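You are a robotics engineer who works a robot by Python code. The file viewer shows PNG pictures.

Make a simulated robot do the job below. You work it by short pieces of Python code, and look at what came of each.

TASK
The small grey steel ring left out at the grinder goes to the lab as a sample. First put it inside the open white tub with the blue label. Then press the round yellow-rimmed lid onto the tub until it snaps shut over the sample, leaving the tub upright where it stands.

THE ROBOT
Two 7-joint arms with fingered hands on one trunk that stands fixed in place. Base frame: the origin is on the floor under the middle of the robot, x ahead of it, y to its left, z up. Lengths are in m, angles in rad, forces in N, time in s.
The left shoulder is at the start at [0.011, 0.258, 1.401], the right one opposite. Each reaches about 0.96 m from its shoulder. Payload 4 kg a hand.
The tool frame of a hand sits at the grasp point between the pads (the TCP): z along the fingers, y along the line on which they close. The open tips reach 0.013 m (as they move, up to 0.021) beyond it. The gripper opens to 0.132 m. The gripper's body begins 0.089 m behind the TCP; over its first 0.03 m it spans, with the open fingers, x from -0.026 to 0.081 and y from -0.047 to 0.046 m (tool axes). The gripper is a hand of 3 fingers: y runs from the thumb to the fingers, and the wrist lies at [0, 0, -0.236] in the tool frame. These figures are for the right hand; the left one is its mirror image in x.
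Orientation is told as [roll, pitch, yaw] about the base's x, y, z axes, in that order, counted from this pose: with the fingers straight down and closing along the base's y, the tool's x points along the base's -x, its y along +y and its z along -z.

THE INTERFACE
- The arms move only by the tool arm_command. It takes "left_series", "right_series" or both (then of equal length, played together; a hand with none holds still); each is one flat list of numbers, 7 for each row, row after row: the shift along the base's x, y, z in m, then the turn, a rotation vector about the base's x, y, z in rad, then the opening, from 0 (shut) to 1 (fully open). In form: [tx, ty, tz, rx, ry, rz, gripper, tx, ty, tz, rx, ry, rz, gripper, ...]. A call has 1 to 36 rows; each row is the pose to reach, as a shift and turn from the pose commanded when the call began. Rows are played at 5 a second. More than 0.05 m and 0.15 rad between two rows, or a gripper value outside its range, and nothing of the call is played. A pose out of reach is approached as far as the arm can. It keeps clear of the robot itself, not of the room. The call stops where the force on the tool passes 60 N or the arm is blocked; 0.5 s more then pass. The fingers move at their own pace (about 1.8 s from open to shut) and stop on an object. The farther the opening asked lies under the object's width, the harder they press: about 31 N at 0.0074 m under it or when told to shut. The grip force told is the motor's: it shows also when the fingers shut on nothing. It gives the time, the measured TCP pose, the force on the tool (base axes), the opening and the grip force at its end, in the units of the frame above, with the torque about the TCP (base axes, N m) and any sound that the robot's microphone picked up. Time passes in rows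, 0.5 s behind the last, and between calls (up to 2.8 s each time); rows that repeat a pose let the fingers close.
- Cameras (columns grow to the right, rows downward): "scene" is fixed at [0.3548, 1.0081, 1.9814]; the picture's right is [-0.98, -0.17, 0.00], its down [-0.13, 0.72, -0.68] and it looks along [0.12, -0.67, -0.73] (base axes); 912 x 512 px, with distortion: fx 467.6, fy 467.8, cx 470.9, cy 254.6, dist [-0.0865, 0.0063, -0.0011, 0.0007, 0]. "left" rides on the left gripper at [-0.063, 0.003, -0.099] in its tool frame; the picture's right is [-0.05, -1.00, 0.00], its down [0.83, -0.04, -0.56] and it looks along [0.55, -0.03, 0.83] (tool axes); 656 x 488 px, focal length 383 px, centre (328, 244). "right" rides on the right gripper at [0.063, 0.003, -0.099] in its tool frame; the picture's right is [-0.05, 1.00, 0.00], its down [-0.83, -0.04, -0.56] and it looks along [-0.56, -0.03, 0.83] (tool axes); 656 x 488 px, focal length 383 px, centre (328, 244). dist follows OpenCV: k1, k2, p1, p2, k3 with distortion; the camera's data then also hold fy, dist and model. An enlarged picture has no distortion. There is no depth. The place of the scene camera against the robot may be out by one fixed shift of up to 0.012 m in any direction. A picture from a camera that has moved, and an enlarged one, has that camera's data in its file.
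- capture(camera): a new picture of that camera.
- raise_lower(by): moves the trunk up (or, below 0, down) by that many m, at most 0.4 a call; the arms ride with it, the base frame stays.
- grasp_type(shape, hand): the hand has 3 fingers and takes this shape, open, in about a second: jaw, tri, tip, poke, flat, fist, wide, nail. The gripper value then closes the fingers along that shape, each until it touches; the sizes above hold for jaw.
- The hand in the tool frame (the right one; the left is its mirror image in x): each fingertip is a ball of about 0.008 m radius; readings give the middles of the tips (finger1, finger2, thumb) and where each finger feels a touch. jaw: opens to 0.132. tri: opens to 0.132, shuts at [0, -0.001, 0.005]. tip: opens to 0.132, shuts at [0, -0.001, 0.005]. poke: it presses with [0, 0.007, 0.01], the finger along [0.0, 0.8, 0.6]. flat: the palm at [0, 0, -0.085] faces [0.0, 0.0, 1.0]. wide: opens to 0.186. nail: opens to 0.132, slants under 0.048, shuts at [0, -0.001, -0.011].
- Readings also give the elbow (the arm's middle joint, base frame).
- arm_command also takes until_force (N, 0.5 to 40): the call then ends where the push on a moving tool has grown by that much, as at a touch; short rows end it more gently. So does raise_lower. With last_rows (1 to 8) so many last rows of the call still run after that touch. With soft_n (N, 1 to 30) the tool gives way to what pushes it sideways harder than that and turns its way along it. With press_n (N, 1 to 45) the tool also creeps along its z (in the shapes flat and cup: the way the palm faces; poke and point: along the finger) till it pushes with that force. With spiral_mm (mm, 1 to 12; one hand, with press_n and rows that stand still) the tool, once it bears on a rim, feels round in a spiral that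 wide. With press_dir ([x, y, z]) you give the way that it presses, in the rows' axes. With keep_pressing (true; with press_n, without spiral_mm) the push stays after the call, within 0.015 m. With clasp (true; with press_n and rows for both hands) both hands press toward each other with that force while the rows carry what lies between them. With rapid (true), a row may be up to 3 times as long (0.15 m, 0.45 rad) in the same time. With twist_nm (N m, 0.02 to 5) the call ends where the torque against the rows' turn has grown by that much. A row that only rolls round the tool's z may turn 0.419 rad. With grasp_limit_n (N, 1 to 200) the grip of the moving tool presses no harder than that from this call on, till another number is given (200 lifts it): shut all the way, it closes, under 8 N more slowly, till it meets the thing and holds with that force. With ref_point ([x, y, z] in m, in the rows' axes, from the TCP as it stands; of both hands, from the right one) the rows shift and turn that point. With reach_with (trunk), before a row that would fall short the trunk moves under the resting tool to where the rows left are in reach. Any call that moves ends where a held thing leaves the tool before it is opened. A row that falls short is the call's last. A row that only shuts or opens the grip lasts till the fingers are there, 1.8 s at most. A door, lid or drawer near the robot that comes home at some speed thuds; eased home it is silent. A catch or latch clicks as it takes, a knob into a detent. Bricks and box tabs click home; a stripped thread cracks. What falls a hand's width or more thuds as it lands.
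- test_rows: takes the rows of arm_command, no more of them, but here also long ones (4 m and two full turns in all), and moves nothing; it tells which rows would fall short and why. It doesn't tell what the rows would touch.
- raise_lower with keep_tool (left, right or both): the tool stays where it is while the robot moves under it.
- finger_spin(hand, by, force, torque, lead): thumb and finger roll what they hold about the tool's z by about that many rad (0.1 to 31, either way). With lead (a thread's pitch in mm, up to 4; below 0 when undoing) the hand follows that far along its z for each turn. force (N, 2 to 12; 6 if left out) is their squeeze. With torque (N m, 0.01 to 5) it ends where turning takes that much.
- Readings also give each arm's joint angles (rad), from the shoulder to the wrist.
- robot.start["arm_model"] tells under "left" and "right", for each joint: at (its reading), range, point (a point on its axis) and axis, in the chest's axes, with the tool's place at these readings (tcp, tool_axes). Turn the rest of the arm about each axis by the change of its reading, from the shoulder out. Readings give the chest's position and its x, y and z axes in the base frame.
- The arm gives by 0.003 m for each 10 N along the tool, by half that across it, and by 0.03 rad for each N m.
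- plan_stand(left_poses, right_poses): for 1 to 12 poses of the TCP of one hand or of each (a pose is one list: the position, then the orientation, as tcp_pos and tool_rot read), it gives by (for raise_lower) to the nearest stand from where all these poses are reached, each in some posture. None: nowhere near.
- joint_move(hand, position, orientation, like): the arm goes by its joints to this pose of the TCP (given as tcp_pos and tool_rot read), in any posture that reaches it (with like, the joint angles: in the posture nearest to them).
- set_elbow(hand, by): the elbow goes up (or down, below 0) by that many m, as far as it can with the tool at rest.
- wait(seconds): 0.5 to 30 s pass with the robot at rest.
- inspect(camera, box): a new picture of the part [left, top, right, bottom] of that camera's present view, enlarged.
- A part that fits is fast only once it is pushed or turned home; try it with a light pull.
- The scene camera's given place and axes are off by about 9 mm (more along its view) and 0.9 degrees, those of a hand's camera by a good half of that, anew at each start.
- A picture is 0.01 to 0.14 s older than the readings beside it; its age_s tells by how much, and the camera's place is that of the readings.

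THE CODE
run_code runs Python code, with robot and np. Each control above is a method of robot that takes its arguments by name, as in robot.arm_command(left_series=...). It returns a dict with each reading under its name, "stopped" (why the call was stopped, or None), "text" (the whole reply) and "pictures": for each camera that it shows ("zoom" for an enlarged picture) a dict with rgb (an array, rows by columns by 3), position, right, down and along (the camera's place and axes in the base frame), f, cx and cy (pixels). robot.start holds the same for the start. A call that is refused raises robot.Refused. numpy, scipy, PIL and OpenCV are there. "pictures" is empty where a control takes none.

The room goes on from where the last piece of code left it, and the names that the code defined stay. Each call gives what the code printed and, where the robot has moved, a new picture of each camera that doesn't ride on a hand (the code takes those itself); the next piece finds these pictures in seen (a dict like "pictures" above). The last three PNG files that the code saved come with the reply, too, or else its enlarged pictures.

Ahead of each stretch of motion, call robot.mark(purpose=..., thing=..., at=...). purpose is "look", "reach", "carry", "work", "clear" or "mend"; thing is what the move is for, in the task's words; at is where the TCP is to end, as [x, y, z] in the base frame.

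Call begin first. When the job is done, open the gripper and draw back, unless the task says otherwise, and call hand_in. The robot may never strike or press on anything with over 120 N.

Request:
begin()

```text
The code runs in /workdir/runs/start0.
t: 0.0
left_tcp_pos: [0.3517, 0.4263, 1.5979]
left_tool_rot: [0.0, 0.001, -0.001]
left_force: [0.2, -0.2, -0.3]
left_wrist_torque: [-0.01, 0.0, 0.02]
left_gripper_width: 0.132
left_grip_force: 0.0
left_shape: jaw
left_fingertips: [[-0.0124, 0.0738, 0.0051], [0.0123, 0.0739, 0.0053], [-0.0003, -0.0754, 0.0045]]
left_joint angles: [0.086, 2.41, 0.265, 1.34, -0.754, 1.998, -1.531]
left_elbow: [0.0212, 0.4777, 1.6618]
right_tcp_pos: [0.4149, 0.0298, 1.5587]
right_tool_rot: [0.0, 0.001, 0.0]
right_force: [0.5, -0.3, 0.2]
right_wrist_torque: [-0.01, 0.0, 0.02]
right_gripper_width: 0.1318
right_grip_force: 0.1
right_shape: jaw
right_fingertips: [[0.0118, 0.0742, 0.0052], [-0.0114, 0.0746, 0.0055], [-0.0005, -0.0752, 0.0047]]
right_joint angles: [2.314, 0.169, -1.398, 1.333, 2.264, -1.967, -0.194]
right_elbow: [0.2606, -0.2856, 1.6346]
trunk travel left (down, up): [-0.425, 0.037]
chest position: [-0.0266, 0.0026, 1.4009]
chest axes: [[1.0, 0.0004, -0.0061], [-0.0004, 1.0, -0.0017], [0.0061, 0.0017, 1.0]]
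at 0 s; pictures: scene
```

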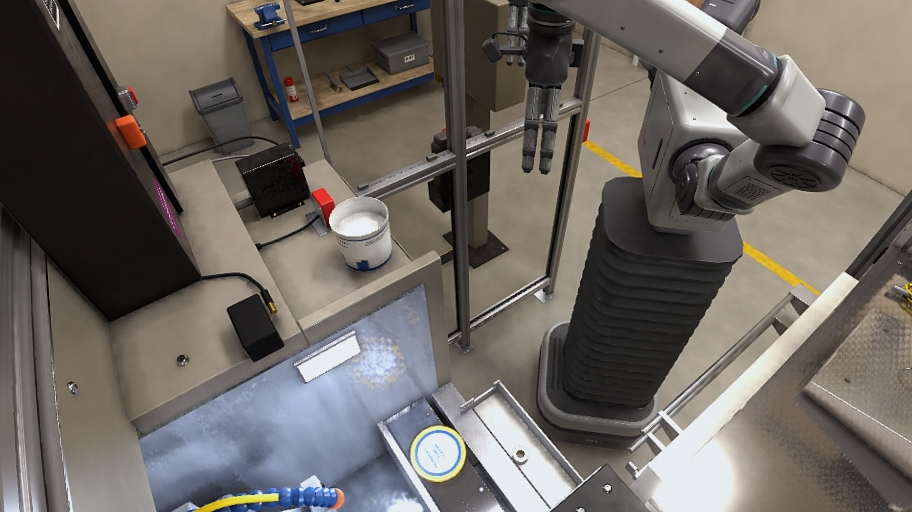

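```python
from PIL import Image
import json
print({k:v for k,v in robot.start.items() if k not in('pictures','text')})
def save(p,name): Image.fromarray(p['rgb']).save(name)
def meta(p): return {k:(np.round(v,4).tolist() if k!='rgb' and not isinstance(v,(str,dict)) and v is not None else (v if k!='rgb' else v.shape)) for k,v in p.items()}
S0=robot.start['pictures']['scene']; print(meta(S0))
L0=robot.capture(camera='left')['pictures']['left']; R0=robot.capture(camera='right')['pictures']['right']
print(meta(L0)); print(meta(R0))
save(L0,'L0.png'); save(R0,'R0.png')
z=robot.inspect(camera='scene',box=[370,370,600,512])['pictures']['zoom']; save(z,'z1.png'); print(meta(z))
```

```text
{'stopped': None, 't': 0.0, 'left_tcp_pos': [0.3517, 0.4263, 1.5979], 'left_tool_rot': [0.0, 0.001, -0.001], 'left_force': [0.2, -0.2, -0.3], 'left_wrist_torque': [-0.01, 0.0, 0.02], 'left_gripper_width': 0.132, 'left_grip_force': 0.0, 'left_shape': 'jaw', 'left_fingertips': [[-0.0124, 0.0738, 0.0051], [0.0123, 0.0739, 0.0053], [-0.0003, -0.0754, 0.0045]], 'left_joint angles': [0.086, 2.41, 0.265, 1.34, -0.754, 1.998, -1.531], 'left_elbow': [0.0212, 0.4777, 1.6618], 'right_tcp_pos': [0.4149, 0.0298, 1.5587], 'right_tool_rot': [0.0, 0.001, 0.0], 'right_force': [0.5, -0.3, 0.2], 'right_wrist_torque': [-0.01, 0.0, 0.02], 'right_gripper_width': 0.1318, 'right_grip_force': 0.1, 'right_shape': 'jaw', 'right_fingertips': [[0.0118, 0.0742, 0.0052], [-0.0114, 0.0746, 0.0055], [-0.0005, -0.0752, 0.0047]], 'right_joint angles': [2.314, 0.169, -1.398, 1.333, 2.264, -1.967, -0.194], 'right_elbow': [0.2606, -0.2856, 1.6346], 'trunk travel left (down, up)': [-0.425, 0.037], 'chest position': [-0.0266, 0.0026, 1.4009], 'chest axes': [[1.0, 0.0004, -0.0061], [-0.0004, 1.0, -0.0017], [0.0061, 0.0017, 1.0]], 'arm_model':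 {'left': {'at': [0.08517, 2.4096, 0.26494, 1.34006, -0.75398, 1.99788, -1.53065], 'range': [[-1.15192, 2.96706], [-0.40143, 2.56563], [-2.56563, 2.56563], [0.03491, 2.51327], [-2.86234, 2.86234], [-2.00713, 2.00713], [-3.00197, 3.00197]], 'point': [[0.0374, 0.1822, 0.0012], [0.0374, 0.2558, 0.0013], [0.0308, 0.3238, 0.0769], [0.0452, 0.4762, 0.2615], [0.1444, 0.4936, 0.3326], [0.3713, 0.419, 0.4389], [0.3717, 0.4192, 0.3839]], 'axis': [[0.0, -1.0, -0.0017], [0.9962, -0.0001, 0.087], [0.0647, -0.6671, -0.7421], [0.317, 0.7189, -0.6186], [-0.9064, 0.0375, -0.4208], [0.0398, 0.9992, 0.0033], [-0.0074, -0.003, 1.0]], 'slides': [False, False, False, False, False, False, False], 'tcp': [0.3731, 0.4197, 0.2026], 'tool_axes': [[-1.0, -0.0002, -0.0074], [-0.0002, 1.0, 0.003], [0.0074, 0.003, -1.0]]}, 'right': {'at': [2.31483, 0.1686, -1.39853, 1.33378, 2.26456, -1.96768, -0.19408], 'range': [[-1.15192, 2.96706], [-0.40143, 2.56563], [-2.56563, 2.56563], [0.03491, 2.51327], [-2.86234, 2.86234], [-2.00713, 2.00713], [-3.00197, 3.00197]], 'point': [[0.0374, -0.187, 0.0006], [0.0374, -0.2606, 0.0004], [0.1112, -0.2778, 0.0686], [0.2835, -0.2874, 0.2351], [0.3265, -0.192, 0.3003], [0.4347, 0.0243, 0.3995], [0.4351, 0.0245, 0.3445]], 'axis': [[0.0, -1.0, -0.0017], [0.6786, 0.0013, -0.7345], [0.724, -0.169, 0.6687], [-0.6897, -0.1702, 0.7038], [0.175, 0.904, 0.3902], [0.9812, -0.1928, 0.0065], [0.0071, 0.0026, -1.0]], 'slides': [False, False, False, False, False, False, False], 'tcp': [0.4364, 0.025, 0.1632], 'tool_axes': [[-1.0, -0.0001, -0.0071], [-0.0002, 1.0, 0.0026], [0.0071, 0.0026, -1.0]]}}}
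{'position': [0.3548, 1.0081, 1.9814], 'right': [-0.9846, -0.175, 0.0], 'down': [-0.1278, 0.7187, -0.6834], 'along': [0.1196, -0.6729, -0.73], 'f': 467.6, 'cx': 470.9, 'cy': 254.6, 'fy': 467.8, 'dist': [-0.0865, 0.0063, -0.0011, 0.0007, 0.0], 'model': 'radial', 'age_s': 0.054, 'rgb': (512, 912, 3)}
{'position': [0.4137, 0.4278, 1.6961], 'right': [0.0524, -0.9986, 0.0007], 'down': [-0.8308, -0.0433, 0.5549], 'along': [-0.554, -0.0296, -0.832], 'f': 383.1, 'cx': 328.0, 'cy': 244.0, 'age_s': 0.022, 'rgb': (488, 656, 3)}
{'position': [0.3508, 0.0339, 1.6586], 'right': [0.0513, 0.9987, -0.001], 'down': [0.8308, -0.0421, 0.5549], 'along': [0.5541, -0.0294, -0.8319], 'f': 383.1, 'cx': 328.0, 'cy': 244.0, 'age_s': 0.032, 'rgb': (488, 656, 3)}
{'position': [0.3548, 1.0081, 1.9814], 'right': [-0.9846, -0.175, 0.0], 'down': [-0.1278, 0.7187, -0.6834], 'along': [0.1196, -0.6729, -0.73], 'f': 1593.1, 'cx': 406.1, 'cy': -395.6, 'age_s': 0.054, 'rgb': (514, 912, 3)}
at 0 s; pictures: L0.png, R0.png, z1.png
```

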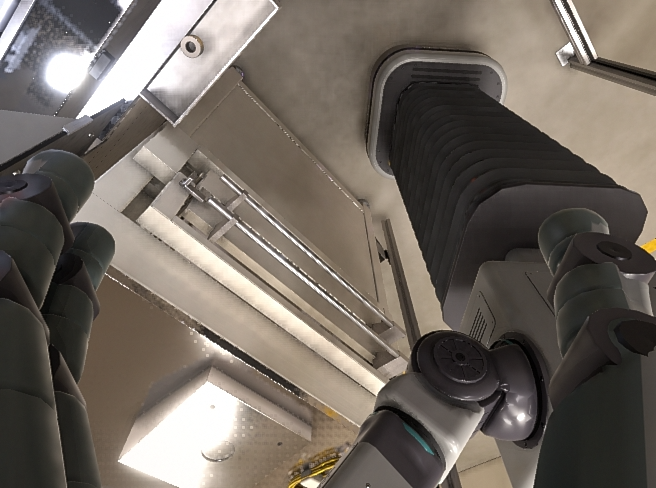

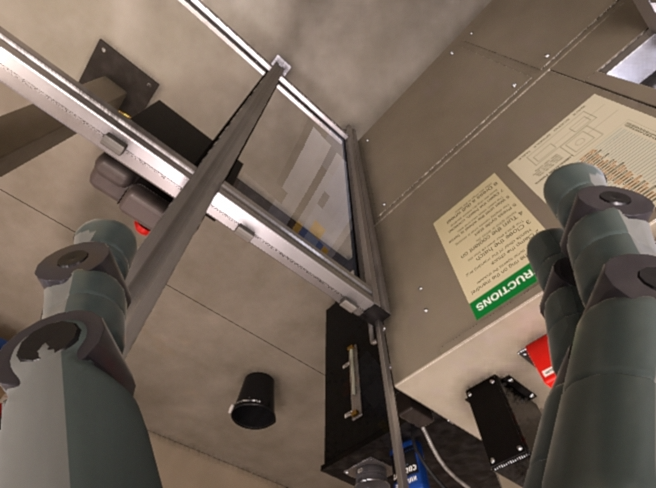

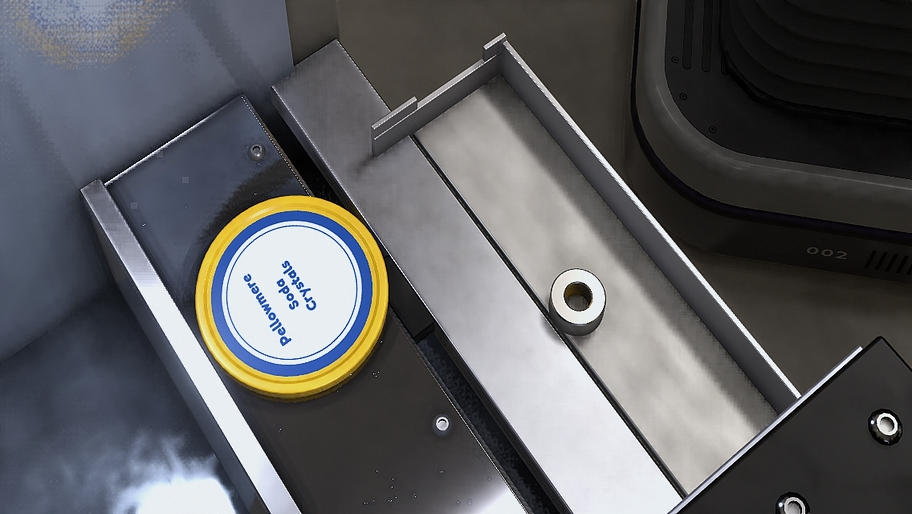

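```python
zt=robot.inspect(camera='scene',box=[290,170,450,290])['pictures']['zoom']; save(zt,'z2.png'); print(meta(zt))
zl=robot.inspect(camera='left',box=[110,0,290,135])['pictures']['zoom']; save(zl,'z3.png'); print(meta(zl))
zr=robot.inspect(camera='scene',box=[400,405,560,495])['pictures']['zoom']; save(zr,'z4.png'); print(meta(zr))
```

```text
{'position': [0.3548, 1.0081, 1.9814], 'right': [-0.9846, -0.175, 0.0], 'down': [-0.1278, 0.7187, -0.6834], 'along': [0.1196, -0.6729, -0.73], 'f': 1971.6, 'cx': 887.8, 'cy': 362.1, 'age_s': 0.054, 'rgb': (514, 912, 3)}
{'position': [0.4137, 0.4278, 1.6961], 'right': [0.0524, -0.9986, 0.0007], 'down': [-0.8308, -0.0433, 0.5549], 'along': [-0.554, -0.0296, -0.832], 'f': 1384.9, 'cx': 790.7, 'cy': 882.0, 'age_s': 0.022, 'rgb': (488, 656, 3)}
{'position': [0.3548, 1.0081, 1.9814], 'right': [-0.9846, -0.175, 0.0], 'down': [-0.1278, 0.7187, -0.6834], 'along': [0.1196, -0.6729, -0.73], 'f': 2515.5, 'cx': 406.0, 'cy': -817.1, 'age_s': 0.054, 'rgb': (514, 912, 3)}
at 0 s; pictures: z2.png, z3.png, z4.png
```

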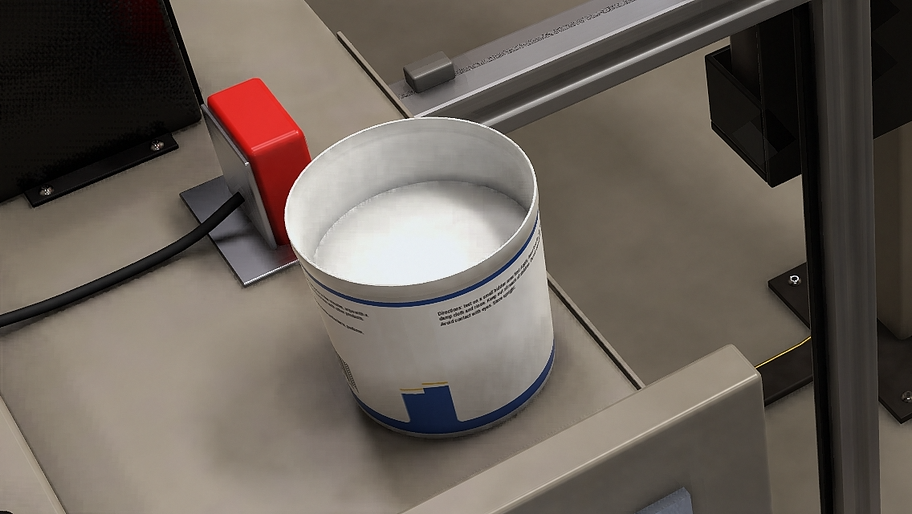

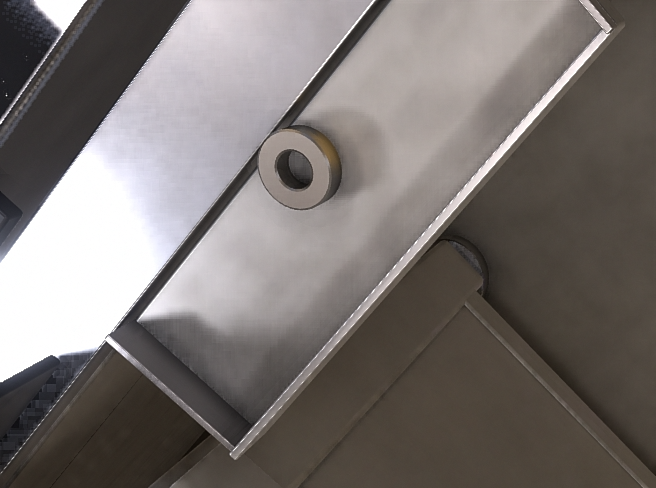

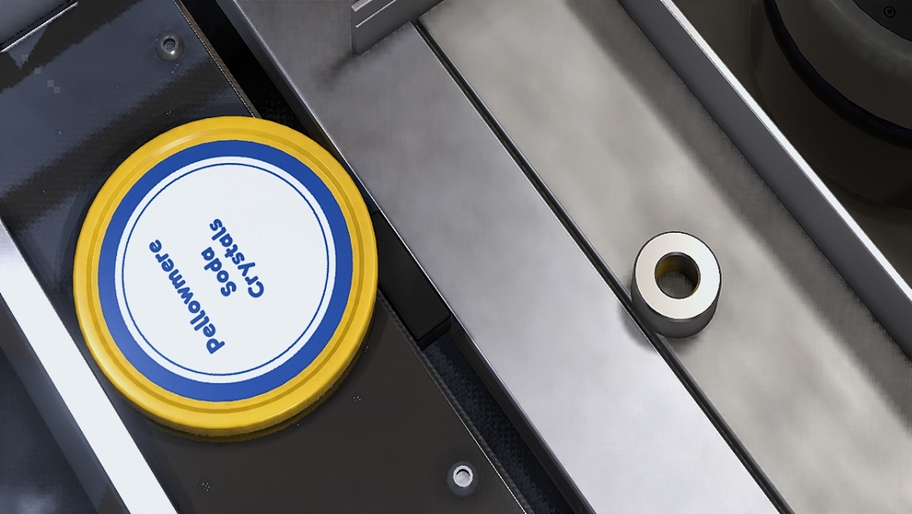

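```python
import cv2
from scipy.spatial.transform import Rotation as Rot
def ray(p,u,v):
    f=p['f']; fy=p.get('fy',f)
    if p.get('dist') is not None:
        K=np.array([[f,0,p['cx']],[0,fy,p['cy']],[0,0,1.]])
        x,y=cv2.undistortPoints(np.array([[[u,v]]],float),K,np.array(p['dist'],float))[0,0]
    else: x,y=(u-p['cx'])/f,(v-p['cy'])/fy
    d=np.array(p['right'])*x+np.array(p['down'])*y+np.array(p['along'])
    return np.array(p['position'],float),d/np.linalg.norm(d)
def proj(p,X):
    X=np.atleast_2d(X)-np.array(p['position'])
    c=np.c_[X@np.array(p['right']),X@np.array(p['down']),X@np.array(p['along'])]
    f=p['f']; fy=p.get('fy',f)
    K=np.array([[f,0,p['cx']],[0,fy,p['cy']],[0,0,1.]])
    return cv2.projectPoints(c,np.zeros(3),np.zeros(3),K,np.array(p.get('dist') or [0]*5,float))[0][:,0]
def tri(*obs):
    A=np.zeros((3,3));b=np.zeros(3);rs=[ray(*o) for o in obs]
    for o,d in rs:
        M=np.eye(3)-np.outer(d,d);A+=M;b+=M@o
    X=np.linalg.solve(A,b)
    return X,[float(np.linalg.norm(np.cross(X-o,d))) for o,d in rs]
def onz(p,u,v,z):
    o,d=ray(p,u,v); return o+d*(z-o[2])/d[2]
np.set_printoptions(precision=4,suppress=True)
print('ring',tri((zl,294,168),(zr,678,276)))
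print('tray corner',tri((zl,613,31),(z,503,38)))
X,_=tri((zl,294,168),(zr,678,276))
print(onz(zr,635,276,X[2]),onz(zr,721,276,X[2]))
for zz in (0.9,0.95,1.0,1.05,1.1): print(zz,onz(zr,226,273,zz), np.linalg.norm(onz(zr,74,273,zz)-onz(zr,378,273,zz)))
for zz in (1.0,1.1,1.2,1.3,1.4): print(zz,onz(zt,411,201,zz), np.linalg.norm(onz(zt,285,215,zz)-onz(zt,538,187,zz)))
```

```text
ring (array([0.319 , 0.6459, 0.9993]), [0.004740472141216073, 0.00474047214121608])
tray corner (array([0.3829, 0.4991, 1.0254]), [0.0021011697801803357, 0.002101169780180303])
[0.3303 0.648  0.9993] [0.2982 0.6423 0.9993]
0.9 [0.4967 0.6404 0.9   ] 0.12736108740699106
0.95 [0.4902 0.6574 0.95  ] 0.12147237428478884
1.0 [0.4836 0.6744 1.    ] 0.11558366116258649
1.05 [0.477  0.6914 1.05  ] 0.10969494804038427
1.1 [0.4705 0.7084 1.1   ] 0.10380623491818196
1.0 [0.8907 0.0047 1.    ] 0.1843233776151479
1.1 [0.8361 0.1069 1.1   ] 0.16554170066231033
1.2 [0.7815 0.2091 1.2   ] 0.14676002370947264
1.3 [0.7269 0.3114 1.3   ] 0.12797834675663525
1.4 [0.6723 0.4136 1.4   ] 0.10919666980379762
at 0 s; pictures: none, as the robot has not moved
```

```python
za=robot.inspect(camera='right',box=[420,320,640,488])['pictures']['zoom']; save(za,'z2.png'); print(meta(za))
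zb=robot.inspect(camera='scene',box=[200,120,460,300])['pictures']['zoom']; save(zb,'z3.png'); print(meta(zb))
zc=robot.inspect(camera='scene',box=[460,0,640,190])['pictures']['zoom']; save(zc,'z4.png'); print(meta(zc))
```

```text
{'position': [0.3508, 0.0339, 1.6586], 'right': [0.0513, 0.9987, -0.001], 'down': [0.8308, -0.0421, 0.5549], 'along': [0.5541, -0.0294, -0.8319], 'f': 1112.9, 'cx': -258.8, 'cy': -220.8, 'age_s': 0.032, 'rgb': (488, 656, 3)}
{'position': [0.3548, 1.0081, 1.9814], 'right': [-0.9846, -0.175, 0.0], 'down': [-0.1278, 0.7187, -0.6834], 'along': [0.1196, -0.6729, -0.73], 'f': 1286.3, 'cx': 858.4, 'cy': 384.0, 'age_s': 0.054, 'rgb': (514, 912, 3)}
{'position': [0.3548, 1.0081, 1.9814], 'right': [-0.9846, -0.175, 0.0], 'down': [-0.1278, 0.7187, -0.6834], 'along': [0.1196, -0.6729, -0.73], 'f': 1205.6, 'cx': 244.4, 'cy': 680.4, 'age_s': 0.054, 'rgb': (514, 912, 3)}
at 0 s; pictures: z2.png, z3.png, z4.png
```

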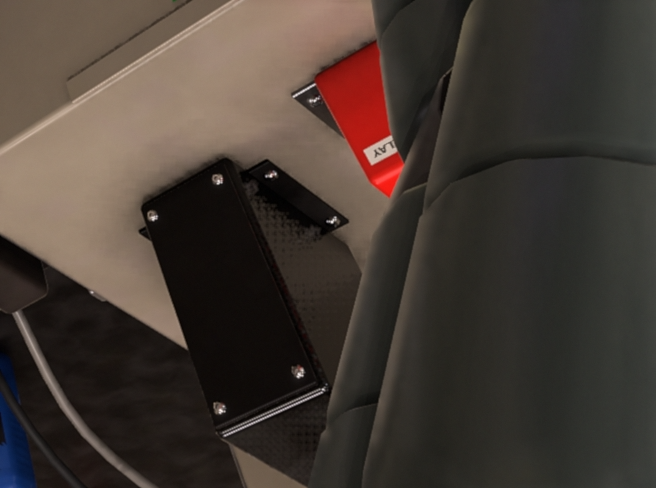

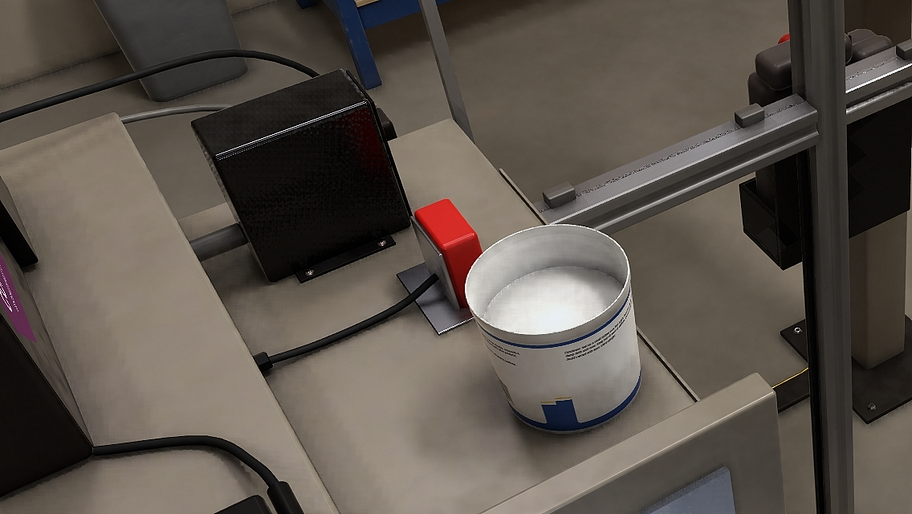

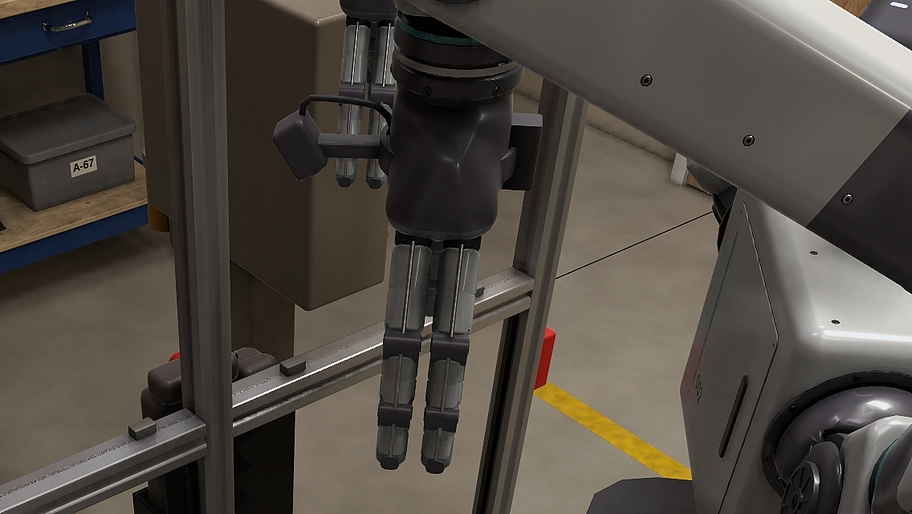

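```python
print(tri((za,272,174),(zt,158,146)))
print(tri((za,333,221),(zt,46,191)))
def Rtool(rpy): return Rot.from_euler('xyz',rpy).as_matrix()@np.diag([-1,1,-1.])
st=robot.start
for h in('left','right'):
    R=Rtool(st[h+'_tool_rot']); T=np.array(st[h+'_tcp_pos'])+np.array(st[h+'_fingertips'])@R.T
    print(h,T,proj(zc,T))
```

```text
(array([0.8732, 0.2881, 1.2876]), [0.007612697743175467, 0.007612697743175197])
(array([0.9166, 0.331 , 1.2868]), [0.007175278977202781, 0.007175278977202984])
left [[0.3642 0.5001 1.5928]
 [0.3395 0.5002 1.5926]
 [0.3519 0.3509 1.5934]] [[397.6908 486.6108]
 [445.3703 492.2128]
 [440.331  336.5687]]
right [[ 0.4031  0.104   1.5535]
 [ 0.4263  0.1044  1.5532]
 [ 0.4154 -0.0454  1.554 ]] [[388.4032 207.3615]
 [358.2519 205.57  ]
 [390.6226 125.988 ]]
at 0 s; pictures: none, as the robot has not moved
```

```python
zd=robot.inspect(camera='scene',box=[500,130,590,190])['pictures']['zoom']; save(zd,'z2.png'); print(meta(zd))
ze=robot.inspect(camera='scene',box=[480,25,570,85])['pictures']['zoom']; save(ze,'z3.png'); print(meta(ze))
zf=robot.inspect(camera='scene',box=[520,270,912,512])['pictures']['zoom']; save(zf,'z4.png'); print(meta(zf))
```

```text
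{'position': [0.3548, 1.0081, 1.9814], 'right': [-0.9846, -0.175, 0.0], 'down': [-0.1278, 0.7187, -0.6834], 'along': [0.1196, -0.6729, -0.73], 'f': 3921.4, 'cx': -171.3, 'cy': 1055.8, 'age_s': 0.054, 'rgb': (514, 912, 3)}
{'position': [0.3548, 1.0081, 1.9814], 'right': [-0.9846, -0.175, 0.0], 'down': [-0.1278, 0.7187, -0.6834], 'along': [0.1196, -0.6729, -0.73], 'f': 3773.3, 'cx': 9.6, 'cy': 1896.0, 'age_s': 0.054, 'rgb': (514, 912, 3)}
{'position': [0.3548, 1.0081, 1.9814], 'right': [-0.9846, -0.175, 0.0], 'down': [-0.1278, 0.7187, -0.6834], 'along': [0.1196, -0.6729, -0.73], 'f': 867.0, 'cx': -52.6, 'cy': -28.6, 'age_s': 0.054, 'rgb': (514, 912, 3)}
at 0 s; pictures: z2.png, z3.png, z4.png
```

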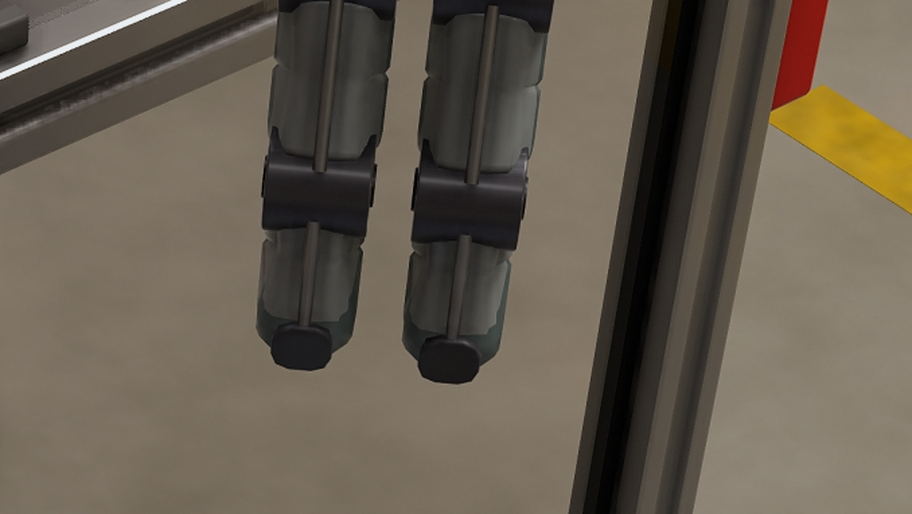

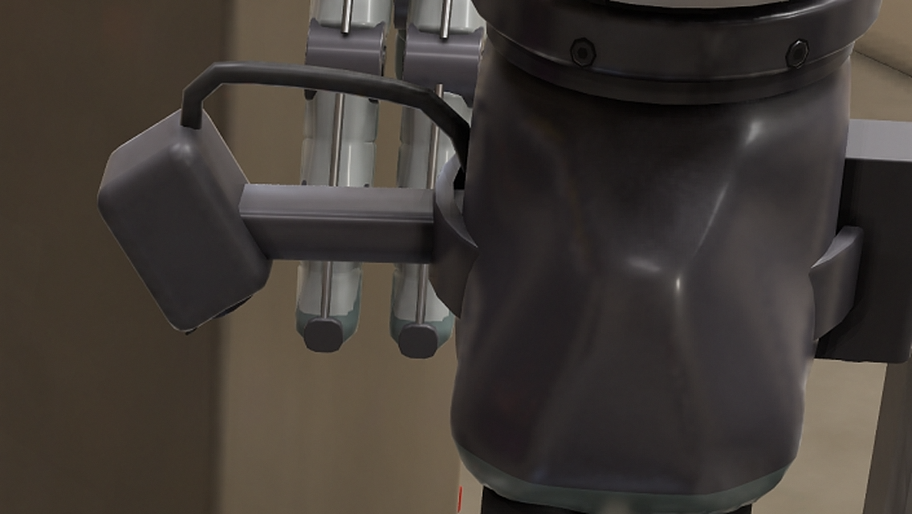

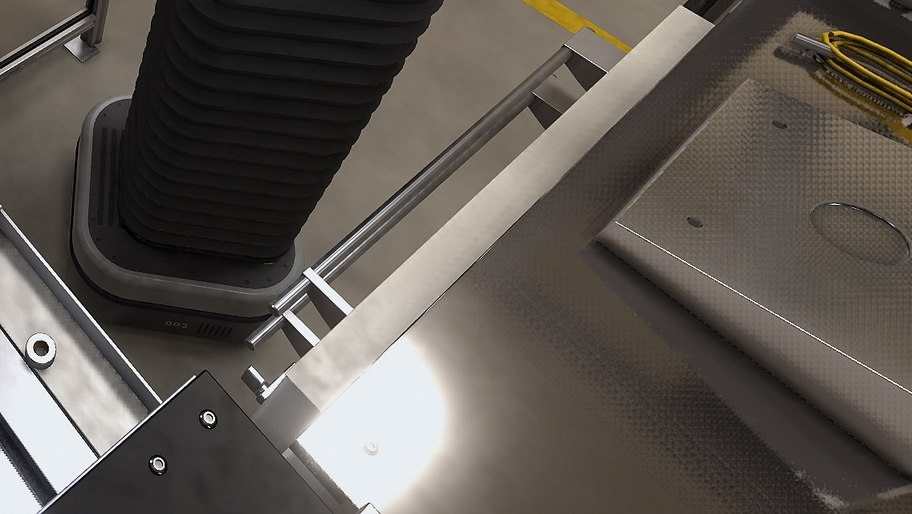

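```python
zg=robot.inspect(camera='left',box=[0,0,300,225])['pictures']['zoom']; save(zg,'z2.png'); print(meta(zg))
zh=robot.inspect(camera='scene',box=[100,230,480,512])['pictures']['zoom']; save(zh,'z3.png'); print(meta(zh))
zi=robot.inspect(camera='scene',box=[0,0,400,330])['pictures']['zoom']; save(zi,'z4.png'); print(meta(zi))
```

```text
{'position': [0.4137, 0.4278, 1.6961], 'right': [0.0524, -0.9986, 0.0007], 'down': [-0.8308, -0.0433, 0.5549], 'along': [-0.554, -0.0296, -0.832], 'f': 831.0, 'cx': 711.4, 'cy': 529.2, 'age_s': 0.022, 'rgb': (488, 656, 3)}
{'position': [0.3548, 1.0081, 1.9814], 'right': [-0.9846, -0.175, 0.0], 'down': [-0.1278, 0.7187, -0.6834], 'along': [0.1196, -0.6729, -0.73], 'f': 775.0, 'cx': 787.4, 'cy': 42.6, 'age_s': 0.054, 'rgb': (514, 912, 3)}
{'position': [0.3548, 1.0081, 1.9814], 'right': [-0.9846, -0.175, 0.0], 'down': [-0.1278, 0.7187, -0.6834], 'along': [0.1196, -0.6729, -0.73], 'f': 637.5, 'cx': 744.8, 'cy': 398.0, 'age_s': 0.054, 'rgb': (514, 912, 3)}
at 0 s; pictures: z2.png, z3.png, z4.png
```

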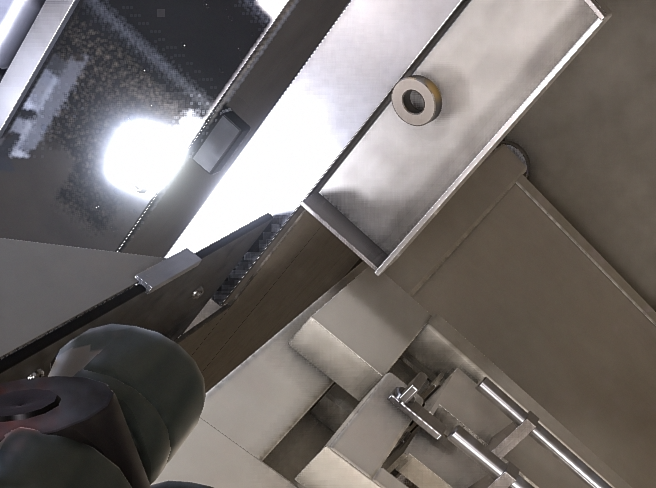

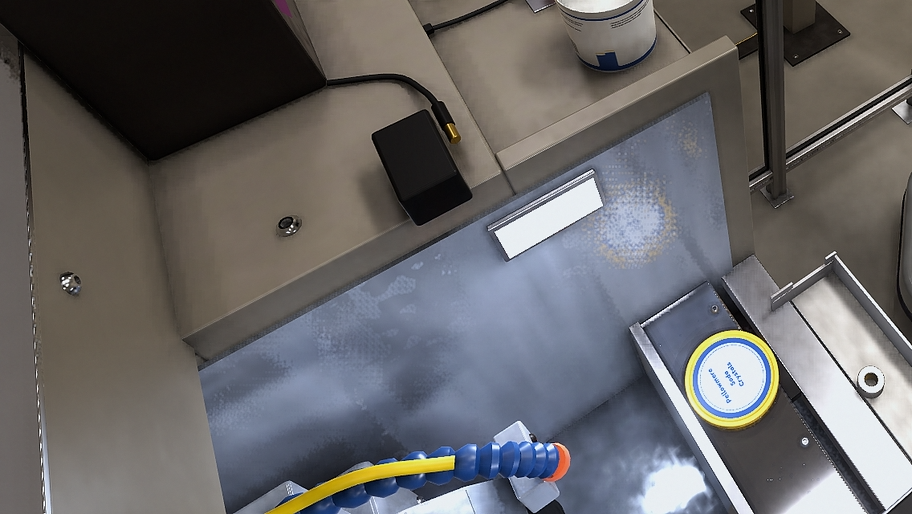

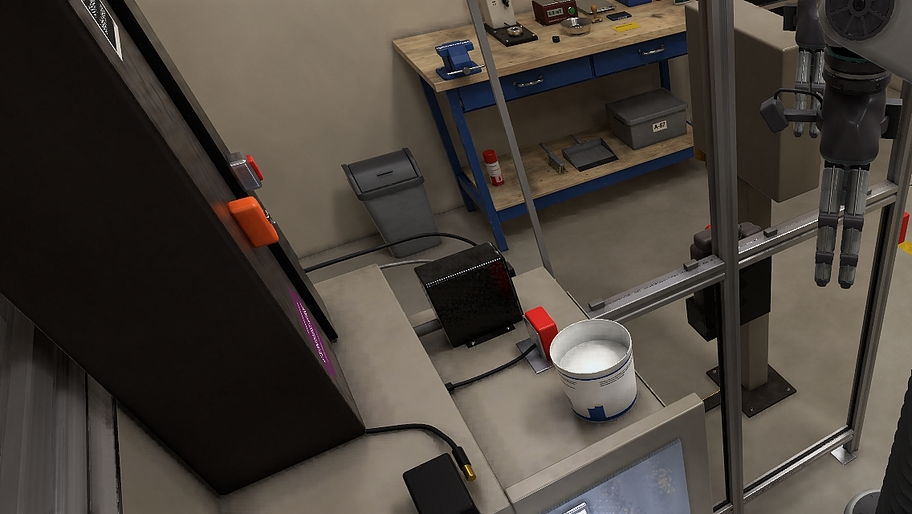

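```python
zj=robot.inspect(camera='scene',box=[420,215,580,365])['pictures']['zoom']; save(zj,'z2.png')
zk=robot.inspect(camera='right',box=[70,20,310,200])['pictures']['zoom']; save(zk,'z3.png')
zm=robot.inspect(camera='left',box=[500,0,656,117])['pictures']['zoom']; save(zm,'z4.png')
```

```text
at 0 s; pictures: z2.png, z3.png, z4.png
```

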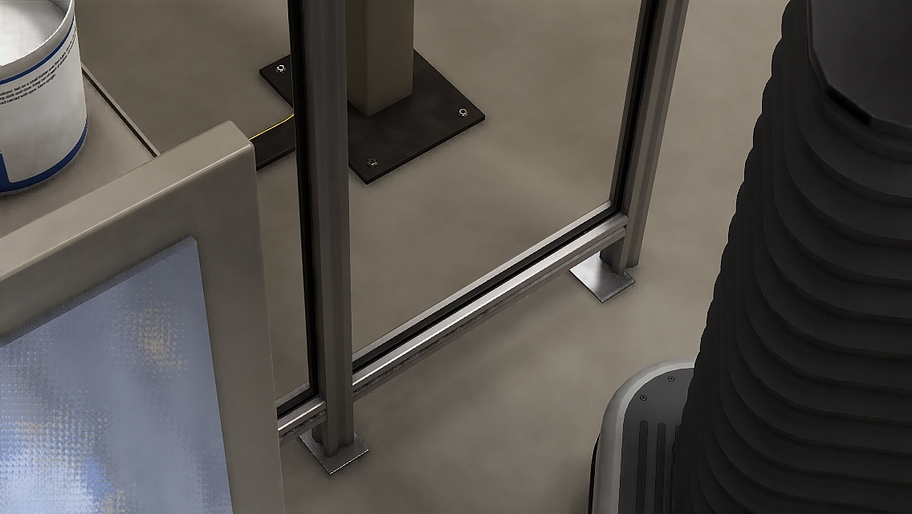

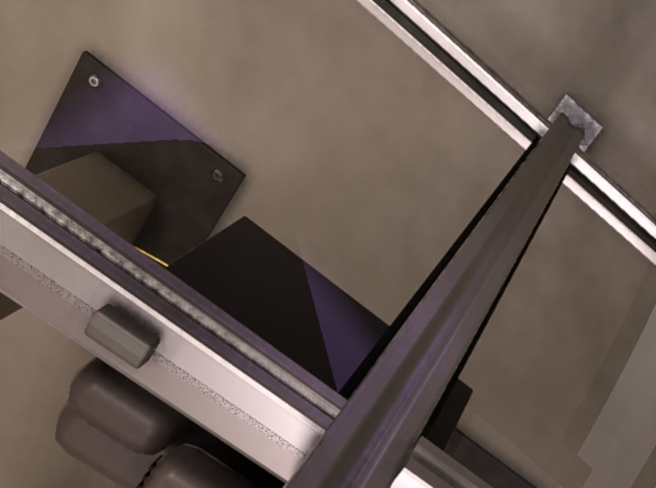

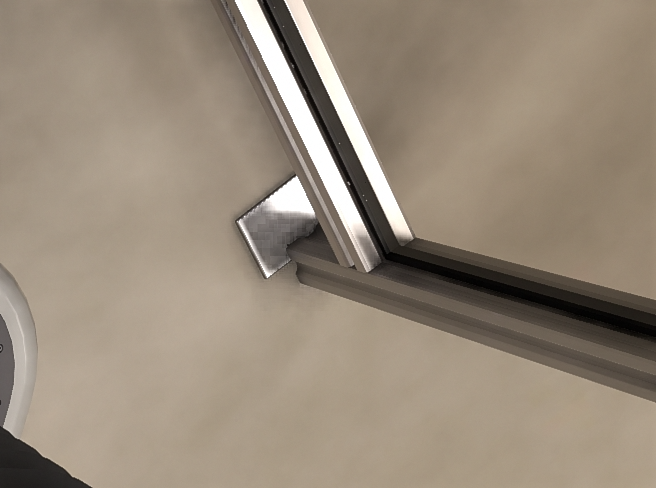

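```python
from scipy.optimize import least_squares
def tag(p,cam,r):
    p['cam']=cam
    if cam!='scene': p['R']=Rtool(r[cam+'_tool_rot']); p['T']=np.array(r[cam+'_tcp_pos'])
    return p
for p in (S0,z,zt,zr,zb,zc,zd,ze,zf,zh,zi,zj): tag(p,'scene',st)
for p in (L0,zl,zg,zm): tag(p,'left',st)
for p in (R0,za,zk): tag(p,'right',st)
CAL={c:np.zeros(6) for c in('scene','left','right')}
def cor(p,cal=None):
    c=(cal or CAL)[p['cam']]
    A=np.array([p['right'],p['down'],p['along']],float).T
    u,_,vt=np.linalg.svd(A);A=u@vt
    A2=A@Rot.from_rotvec(c[3:]).as_matrix()
    q=dict(p);q['position']=np.array(p['position'])+A@c[:3];q['right'],q['down'],q['along']=A2.T
    return q
def tips(h,r): return np.array(r[h+'_tcp_pos'])+np.array(r[h+'_fingertips'])@Rtool(r[h+'_tool_rot']).T
TL,TR=tips('left',st),tips('right',st)
known=[(zd,305,315,TL[0],.0015),(zd,452,328,TL[1],.0015),(ze,328,315,TR[1],.0015),(ze,421,322,TR[0],.0015)]
pts={'ring':[(zl,294,168),(zr,678,276)],'trayc':[(zl,611,31),(z,503,38)],
 's1':[(za,272,174),(zt,158,146)],'s2':[(za,333,221),(zt,46,191)],
 'b1':[(zk,94,80),(zj,463,113)],'b2':[(zk,217,175),(zj,372,162)],
 'f1':[(zm,237,222),(zj,602,300)],'f2':[(zm,267,277),(zj,635,281)],
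 'f3':[(zk,566,95),(zj,368,449)],'f4':[(zk,602,128),(zj,331,473)]}
zfix={'f1':0.005,'f2':0.005,'f3':0.005,'f4':0.005}
def BA(verbose=True,extra=None):
    global CAL,P
    names=list(pts); X0=[tri(*[(cor(o[0]),o[1],o[2]) for o in pts[n]])[0] for n in names]
    cams=['scene','left','right']
    def res(x,detail=False):
        cal={c:x[6*i:6*i+6] for i,c in enumerate(cams)}; out=[];det={}
        for c,s in zip(cams,(1,.6,.6)):
            out+=list(cal[c][:3]/(np.array([.005,.005,.008])*s))+list(cal[c][3:]/(.010*s))
        for p,u,v,X,s in known:
            q=cor(p,cal);d=np.linalg.norm(X-q['position']);e=(proj(q,X)[0]-[u,v])/q['f']*d;out+=list(e/s);det.setdefault('known',[]).append(e*1000)
        PP={n:x[18+3*i:21+3*i] for i,n in enumerate(names)}
        for n in names:
            X=PP[n]
            for p,u,v in pts[n]:
                q=cor(p,cal);e=(proj(q,X)[0]-[u,v])/q['f'];out+=list(e/0.0012);det.setdefault(n,[]).append(e*1000)
            if n in zfix: out.append((X[2]-zfix[n])/0.003)
        return (np.array(out),det,cal,PP) if detail else np.array(out)
    s=least_squares(res,np.r_[np.concatenate([CAL[c] for c in cams]),np.ravel(X0)],x_scale=0.01)
    o,det,CAL,P=res(s.x,True)
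    sd=np.sqrt(np.diag(np.linalg.inv(s.jac.T@s.jac)))
    if verbose:
        print('cost',s.cost,CAL)
        print('known',np.round(det['known'],1).tolist())
        for i,n in enumerate(names): print(n,P[n],sd[18+3*i:21+3*i],np.round(det[n],1).tolist())
BA()
```

```text
cost 6.2512961801389455 {'scene': array([ 0.0033,  0.009 ,  0.0057, -0.0095,  0.    ,  0.0178]), 'left': array([-0.0002,  0.0005,  0.0005, -0.0044, -0.0022, -0.0012]), 'right': array([-0.0003,  0.0007, -0.0021,  0.0023, -0.0004,  0.0034])}
known [[-1.0, 0.2], [0.6, 0.6], [0.0, 0.3], [0.7, -0.5]]
ring [0.3164 0.6559 0.9756] [0.0032 0.0036 0.0061] [[0.0, 0.4], [-0.7, 0.0]]
trayc [0.38   0.505  0.9972] [0.003  0.0034 0.0058] [[-0.0, -0.3], [0.7, -0.0]]
s1 [0.8713 0.2905 1.2808] [0.0031 0.0036 0.0035] [[-0.0, 0.1], [0.1, 0.1]]
s2 [0.9147 0.333  1.2809] [0.0033 0.0037 0.0037] [[-0.0, 0.1], [0.1, 0.1]]
b1 [ 0.4956 -0.8433  0.0073] [0.0073 0.0131 0.015 ] [[-0.0, -0.0], [-0.1, -0.0]]
b2 [ 0.63   -0.7054  0.0125] [0.0074 0.0111 0.0133] [[-0.0, 0.0], [0.0, 0.0]]
f1 [ 0.2387 -0.4853  0.0052] [0.0069 0.0078 0.003 ] [[0.2, -0.1], [0.2, 0.4]]
f2 [ 0.1924 -0.5326  0.0047] [0.007 0.008 0.003] [[-0.3, 0.2], [-0.5, -0.5]]
f3 [ 0.5519 -0.1727  0.0049] [0.0068 0.0068 0.0029] [[0.1, 0.0], [0.0, -0.1]]
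f4 [ 0.5979 -0.1258  0.0051] [0.0069 0.0067 0.0029] [[-0.1, -0.2], [-0.3, 0.0]]
at 0 s; pictures: none, as the robot has not moved
```

```python
zt2=tag(robot.inspect(camera='scene',box=[315,190,405,275])['pictures']['zoom'],'scene',st)
im=cv2.resize(zt2['rgb'][:,150:760],None,fx=2,fy=2,interpolation=cv2.INTER_CUBIC); Image.fromarray(im).save('z2.png')
print(meta({k:v for k,v in zt2.items() if k in('f','cx','cy')}))
C=cor(zr)
for zz in (0.96,0.98,1.0,1.02): print(zz,onz(C,226,273,zz), np.linalg.norm(onz(C,74,273,zz)-onz(C,378,273,zz)))
print('ring',onz(C,635,276,.976),onz(C,721,276,.976))
Cl=cor(zl)
print('tray top', [onz(Cl,u,v,0.997) for u,v in((611,31),(234,456),(108,338))])
```

```text
{'f': 2794.1, 'cx': 1124.6, 'cy': 390.2}
0.96 [0.4895 0.677  0.96  ] 0.1188915408686766
0.98 [0.4867 0.6836 0.98  ] 0.11653977762862366
1.0 [0.484  0.6901 1.    ] 0.11418801438857071
1.02 [0.4812 0.6967 1.02  ] 0.11183625114851783
ring [0.332  0.6585 0.976 ] [0.2995 0.6533 0.976 ]
tray top [array([0.3798, 0.505 , 0.997 ]), array([0.1867, 0.6986, 0.997 ]), array([0.2408, 0.7495, 0.997 ])]
at 0 s; pictures: z2.png
```

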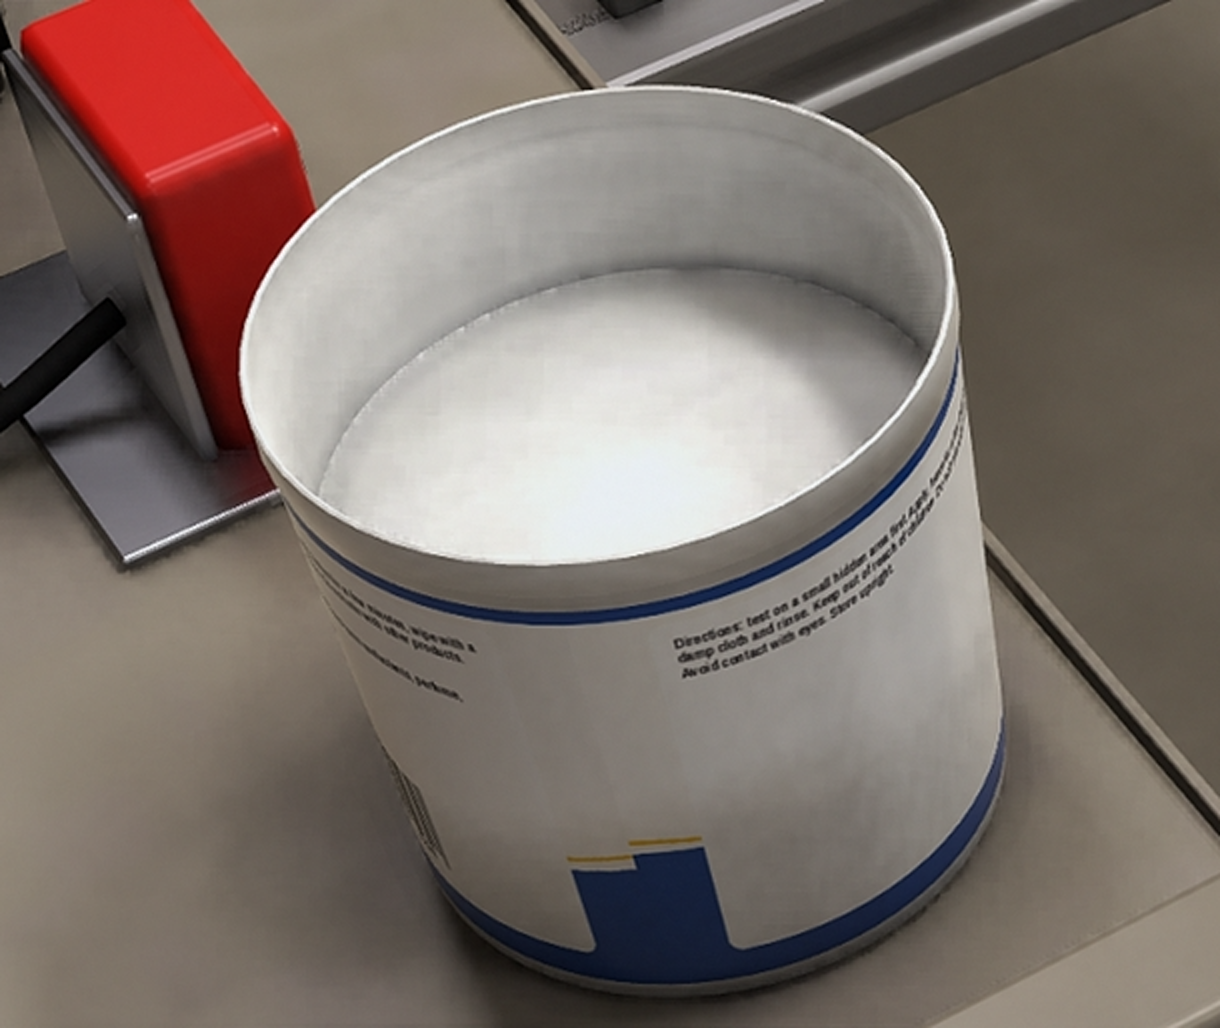

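```python
def u2(pp): return [(150+(u+.5)/2-.5,(v+.5)/2-.5) for u,v in pp]
rim=u2([(240,375),(265,272),(315,212),(420,140),(520,103),(660,85),(810,111),(900,168),(953,262),(935,365),(880,437),(760,513),(650,551),(545,566),(420,552),(320,510),(262,450)])
base=u2([(440,897),(500,950),(600,988),(690,996),(790,979),(880,936),(960,865),(1003,780)])
fill=u2([(322,490),(345,425),(420,352),(520,298),(620,272),(700,267),(800,279),(880,313),(925,347)])
C=cor(zt2)
def cres(C,pp,x,y,zz,r): return [np.linalg.norm(onz(C,u,v,zz)[:2]-[x,y])-r for u,v in pp]
for zs in(1.272,1.277,1.282):
    s=least_squares(lambda x: cres(C,rim,x[0],x[1],x[2],x[3])+cres(C,base,x[0],x[1],zs,x[4])+cres(C,fill,x[0],x[1],x[5],x[3]-0.002),[.68,.4,1.39,.055,.05,1.35])
    print(zs,s.x,np.std(s.fun))
tub=s.x
Ch=cor(zh)
for zz in(1.29,1.31,1.33,1.35): print(zz,onz(Ch,728,36,zz),onz(Ch,738,47,zz),onz(Ch,497,157,zz))
for yaw in(-0.8,0,0.8):
  for zz in(1.36,1.40,1.45):
    r=robot.plan_stand(left_poses=[[0.69,0.41,zz,0,0,yaw]]); print(yaw,zz,r['text'])
```

```text
1.272 [0.6721 0.4079 1.378  0.0553 0.0498 1.34  ] 0.0003528559970591548
1.277 [0.6698 0.4122 1.3822 0.0549 0.0494 1.3445] 0.0003493385171524039
1.282 [0.6675 0.4165 1.3865 0.0545 0.049  1.349 ] 0.0003458316875028153
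1.29 [0.5331 0.3943 1.29  ] [0.5175 0.41   1.29  ] [0.7374 0.6025 1.29  ]
1.31 [0.5277 0.4124 1.31  ] [0.5126 0.4276 1.31  ] [0.726  0.6144 1.31  ]
1.33 [0.5224 0.4305 1.33  ] [0.5077 0.4452 1.33  ] [0.7147 0.6264 1.33  ]
1.35 [0.5171 0.4485 1.35  ] [0.5028 0.4629 1.35  ] [0.7033 0.6384 1.35  ]
-0.8 1.36 by: None
-0.8 1.4 by: None
-0.8 1.45 by: None
0 1.36 by: None
0 1.4 by: None
0 1.45 by: None
0.8 1.36 by: None
0.8 1.4 by: None
0.8 1.45 by: None
at 0 s; pictures: scene
```

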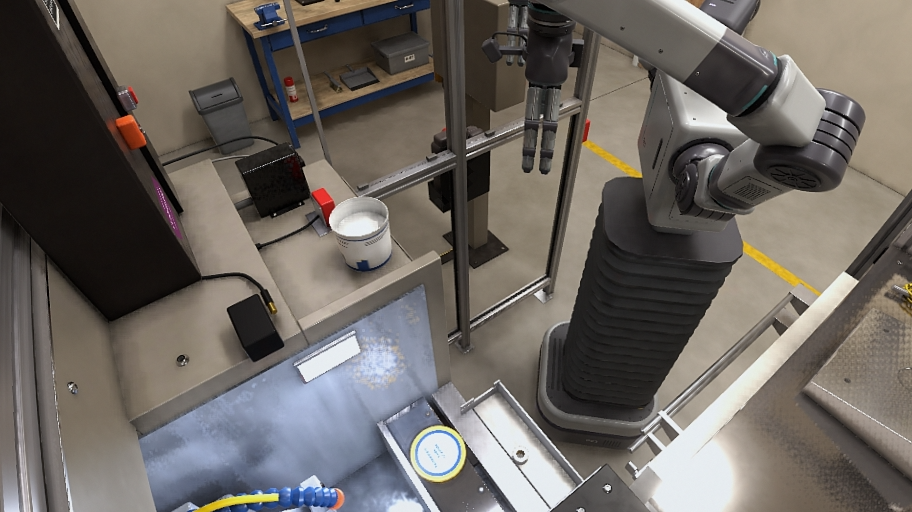

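```python
Cf,Cg=cor(zf),cor(zg)
print('guard screw',tri((Cf,208,418),(Cg,198,292)),tri((Cf,157,464),(Cg,36,375)))
print('guard corner',tri((Cf,206,371),(Cg,272,214)))
def Rm(yaw,tilt,az):
    # hand turned by yaw, then fingers leaned by tilt toward azimuth az
    ax=np.array([np.sin(az),-np.cos(az),0])
    return Rot.from_rotvec(ax*tilt)*Rot.from_euler('z',yaw)
def rpy(R): return R.as_euler('xyz').tolist()
for tilt in(0,.05,.1,.15,.2,.3):
  for yaw in (0.23,0.23+np.pi/2,0.23-np.pi/2,0.23-np.pi):
    out=[]
    for zz in(1.36,1.39,1.42,1.45):
      r=robot.plan_stand(left_poses=[[0.67,0.412,zz]+rpy(Rm(yaw,tilt,0.23))]); out.append(r['text'])
    print(tilt,round(yaw,2),out)
```

```text
guard screw (array([0.1958, 0.7594, 1.1524]), [0.021592269882323323, 0.021592269882323337]) (array([0.2145, 0.8151, 1.2424]), [0.01812770041017557, 0.01812770041017562])
guard corner (array([0.2169, 0.7129, 1.1287]), [0.046741220706948916, 0.046741220706948944])
0 0.23 ['by: None', 'by: None', 'by: None', 'by: None']
0 1.8 ['by: None', 'by: None', 'by: None', 'by: None']
0 -1.34 ['by: None', 'by: None', 'by: None', 'by: None']
0 -2.91 ['by: None', 'by: None', 'by: None', 'by: None']
0.05 0.23 ['by: None', 'by: None', 'by: None', 'by: None']
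0.05 1.8 ['by: None', 'by: None', 'by: None', 'by: None']
0.05 -1.34 ['by: None', 'by: None', 'by: None', 'by: None']
0.05 -2.91 ['by: None', 'by: None', 'by: None', 'by: None']
0.1 0.23 ['by: 0.0', 'by: None', 'by: None', 'by: None']
0.1 1.8 ['by: 0.0', 'by: None', 'by: None', 'by: None']
0.1 -1.34 ['by: 0.0', 'by: None', 'by: None', 'by: None']
0.1 -2.91 ['by: 0.0', 'by: None', 'by: None', 'by: None']
0.15 0.23 ['by: 0.0', 'by: 0.0', 'by: 0.0', 'by: None']
0.15 1.8 ['by: 0.0', 'by: 0.0', 'by: 0.0', 'by: None']
0.15 -1.34 ['by: 0.0', 'by: 0.0', 'by: 0.0', 'by: None']
0.15 -2.91 ['by: 0.0', 'by: 0.0', 'by: 0.0', 'by: None']
0.2 0.23 ['by: 0.0', 'by: 0.0', 'by: 0.0', 'by: 0.0']
0.2 1.8 ['by: 0.0', 'by: 0.0', 'by: 0.0', 'by: 0.0']
0.2 -1.34 ['by: 0.0', 'by: 0.0', 'by: 0.0', 'by: 0.0']
0.2 -2.91 ['by: 0.0', 'by: 0.0', 'by: 0.0', 'by: 0.0']
0.3 0.23 ['by: 0.0', 'by: 0.0', 'by: 0.0', 'by: 0.0']
0.3 1.8 ['by: 0.0', 'by: 0.0', 'by: 0.0', 'by: 0.0']
0.3 -1.34 ['by: 0.0', 'by: 0.0', 'by: 0.0', 'by: 0.0']
0.3 -2.91 ['by: 0.0', 'by: 0.0', 'by: 0.0', 'by: 0.0']
at 0 s; pictures: scene
```

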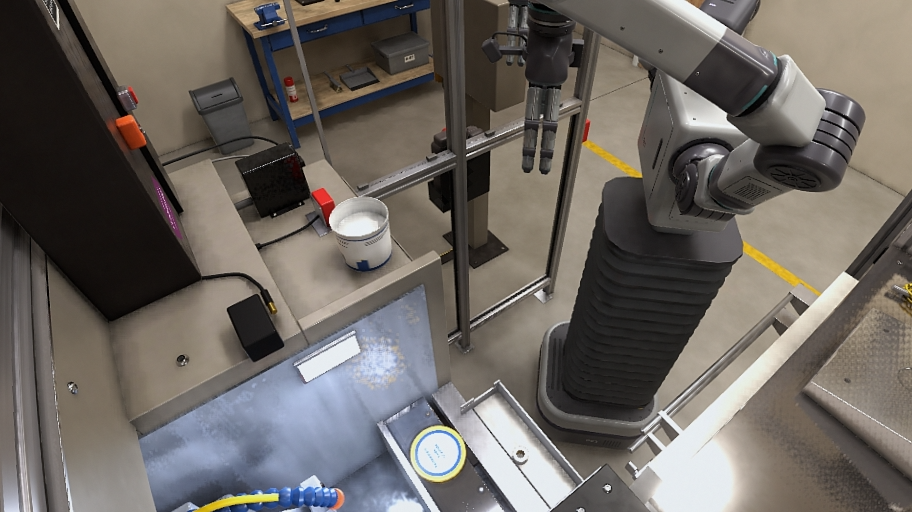

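```python
im=cv2.resize(L0['rgb'],None,fx=2,fy=2,interpolation=cv2.INTER_CUBIC).copy()
im=(255*(im/255.)**0.6).astype(np.uint8)
for (u,v),col in(((206,371),(255,0,0)),((208,418),(0,255,0)),((157,464),(0,128,255)),((40,514),(255,255,0))):
    for zz in np.arange(1.0,1.7,0.1):
        X=onz(Cf,u,v,zz); q=proj(cor(L0),X)[0]*2
        if abs(q).max()<3000:
            cv2.circle(im,(int(q[0]),int(q[1])),4,col,-1); cv2.putText(im,'%.1f'%zz,(int(q[0])+5,int(q[1])),0,0.45,col,1)
        if v==371: print(X)
Image.fromarray(im[:800,:900]).save('z2.png')
zn=tag(robot.inspect(camera='scene',box=[520,420,720,512])['pictures']['zoom'],'scene',st); Image.fromarray((255*(zn['rgb']/255.)**0.6).astype(np.uint8)).save('z3.png')
```

```text
[0.1413 0.6603 1.    ]
[0.1629 0.6964 1.1   ]
[0.1845 0.7324 1.2   ]
[0.2061 0.7684 1.3   ]
[0.2277 0.8044 1.4   ]
[0.2493 0.8404 1.5   ]
[0.2709 0.8764 1.6   ]
at 0 s; pictures: z2.png, z3.png
```

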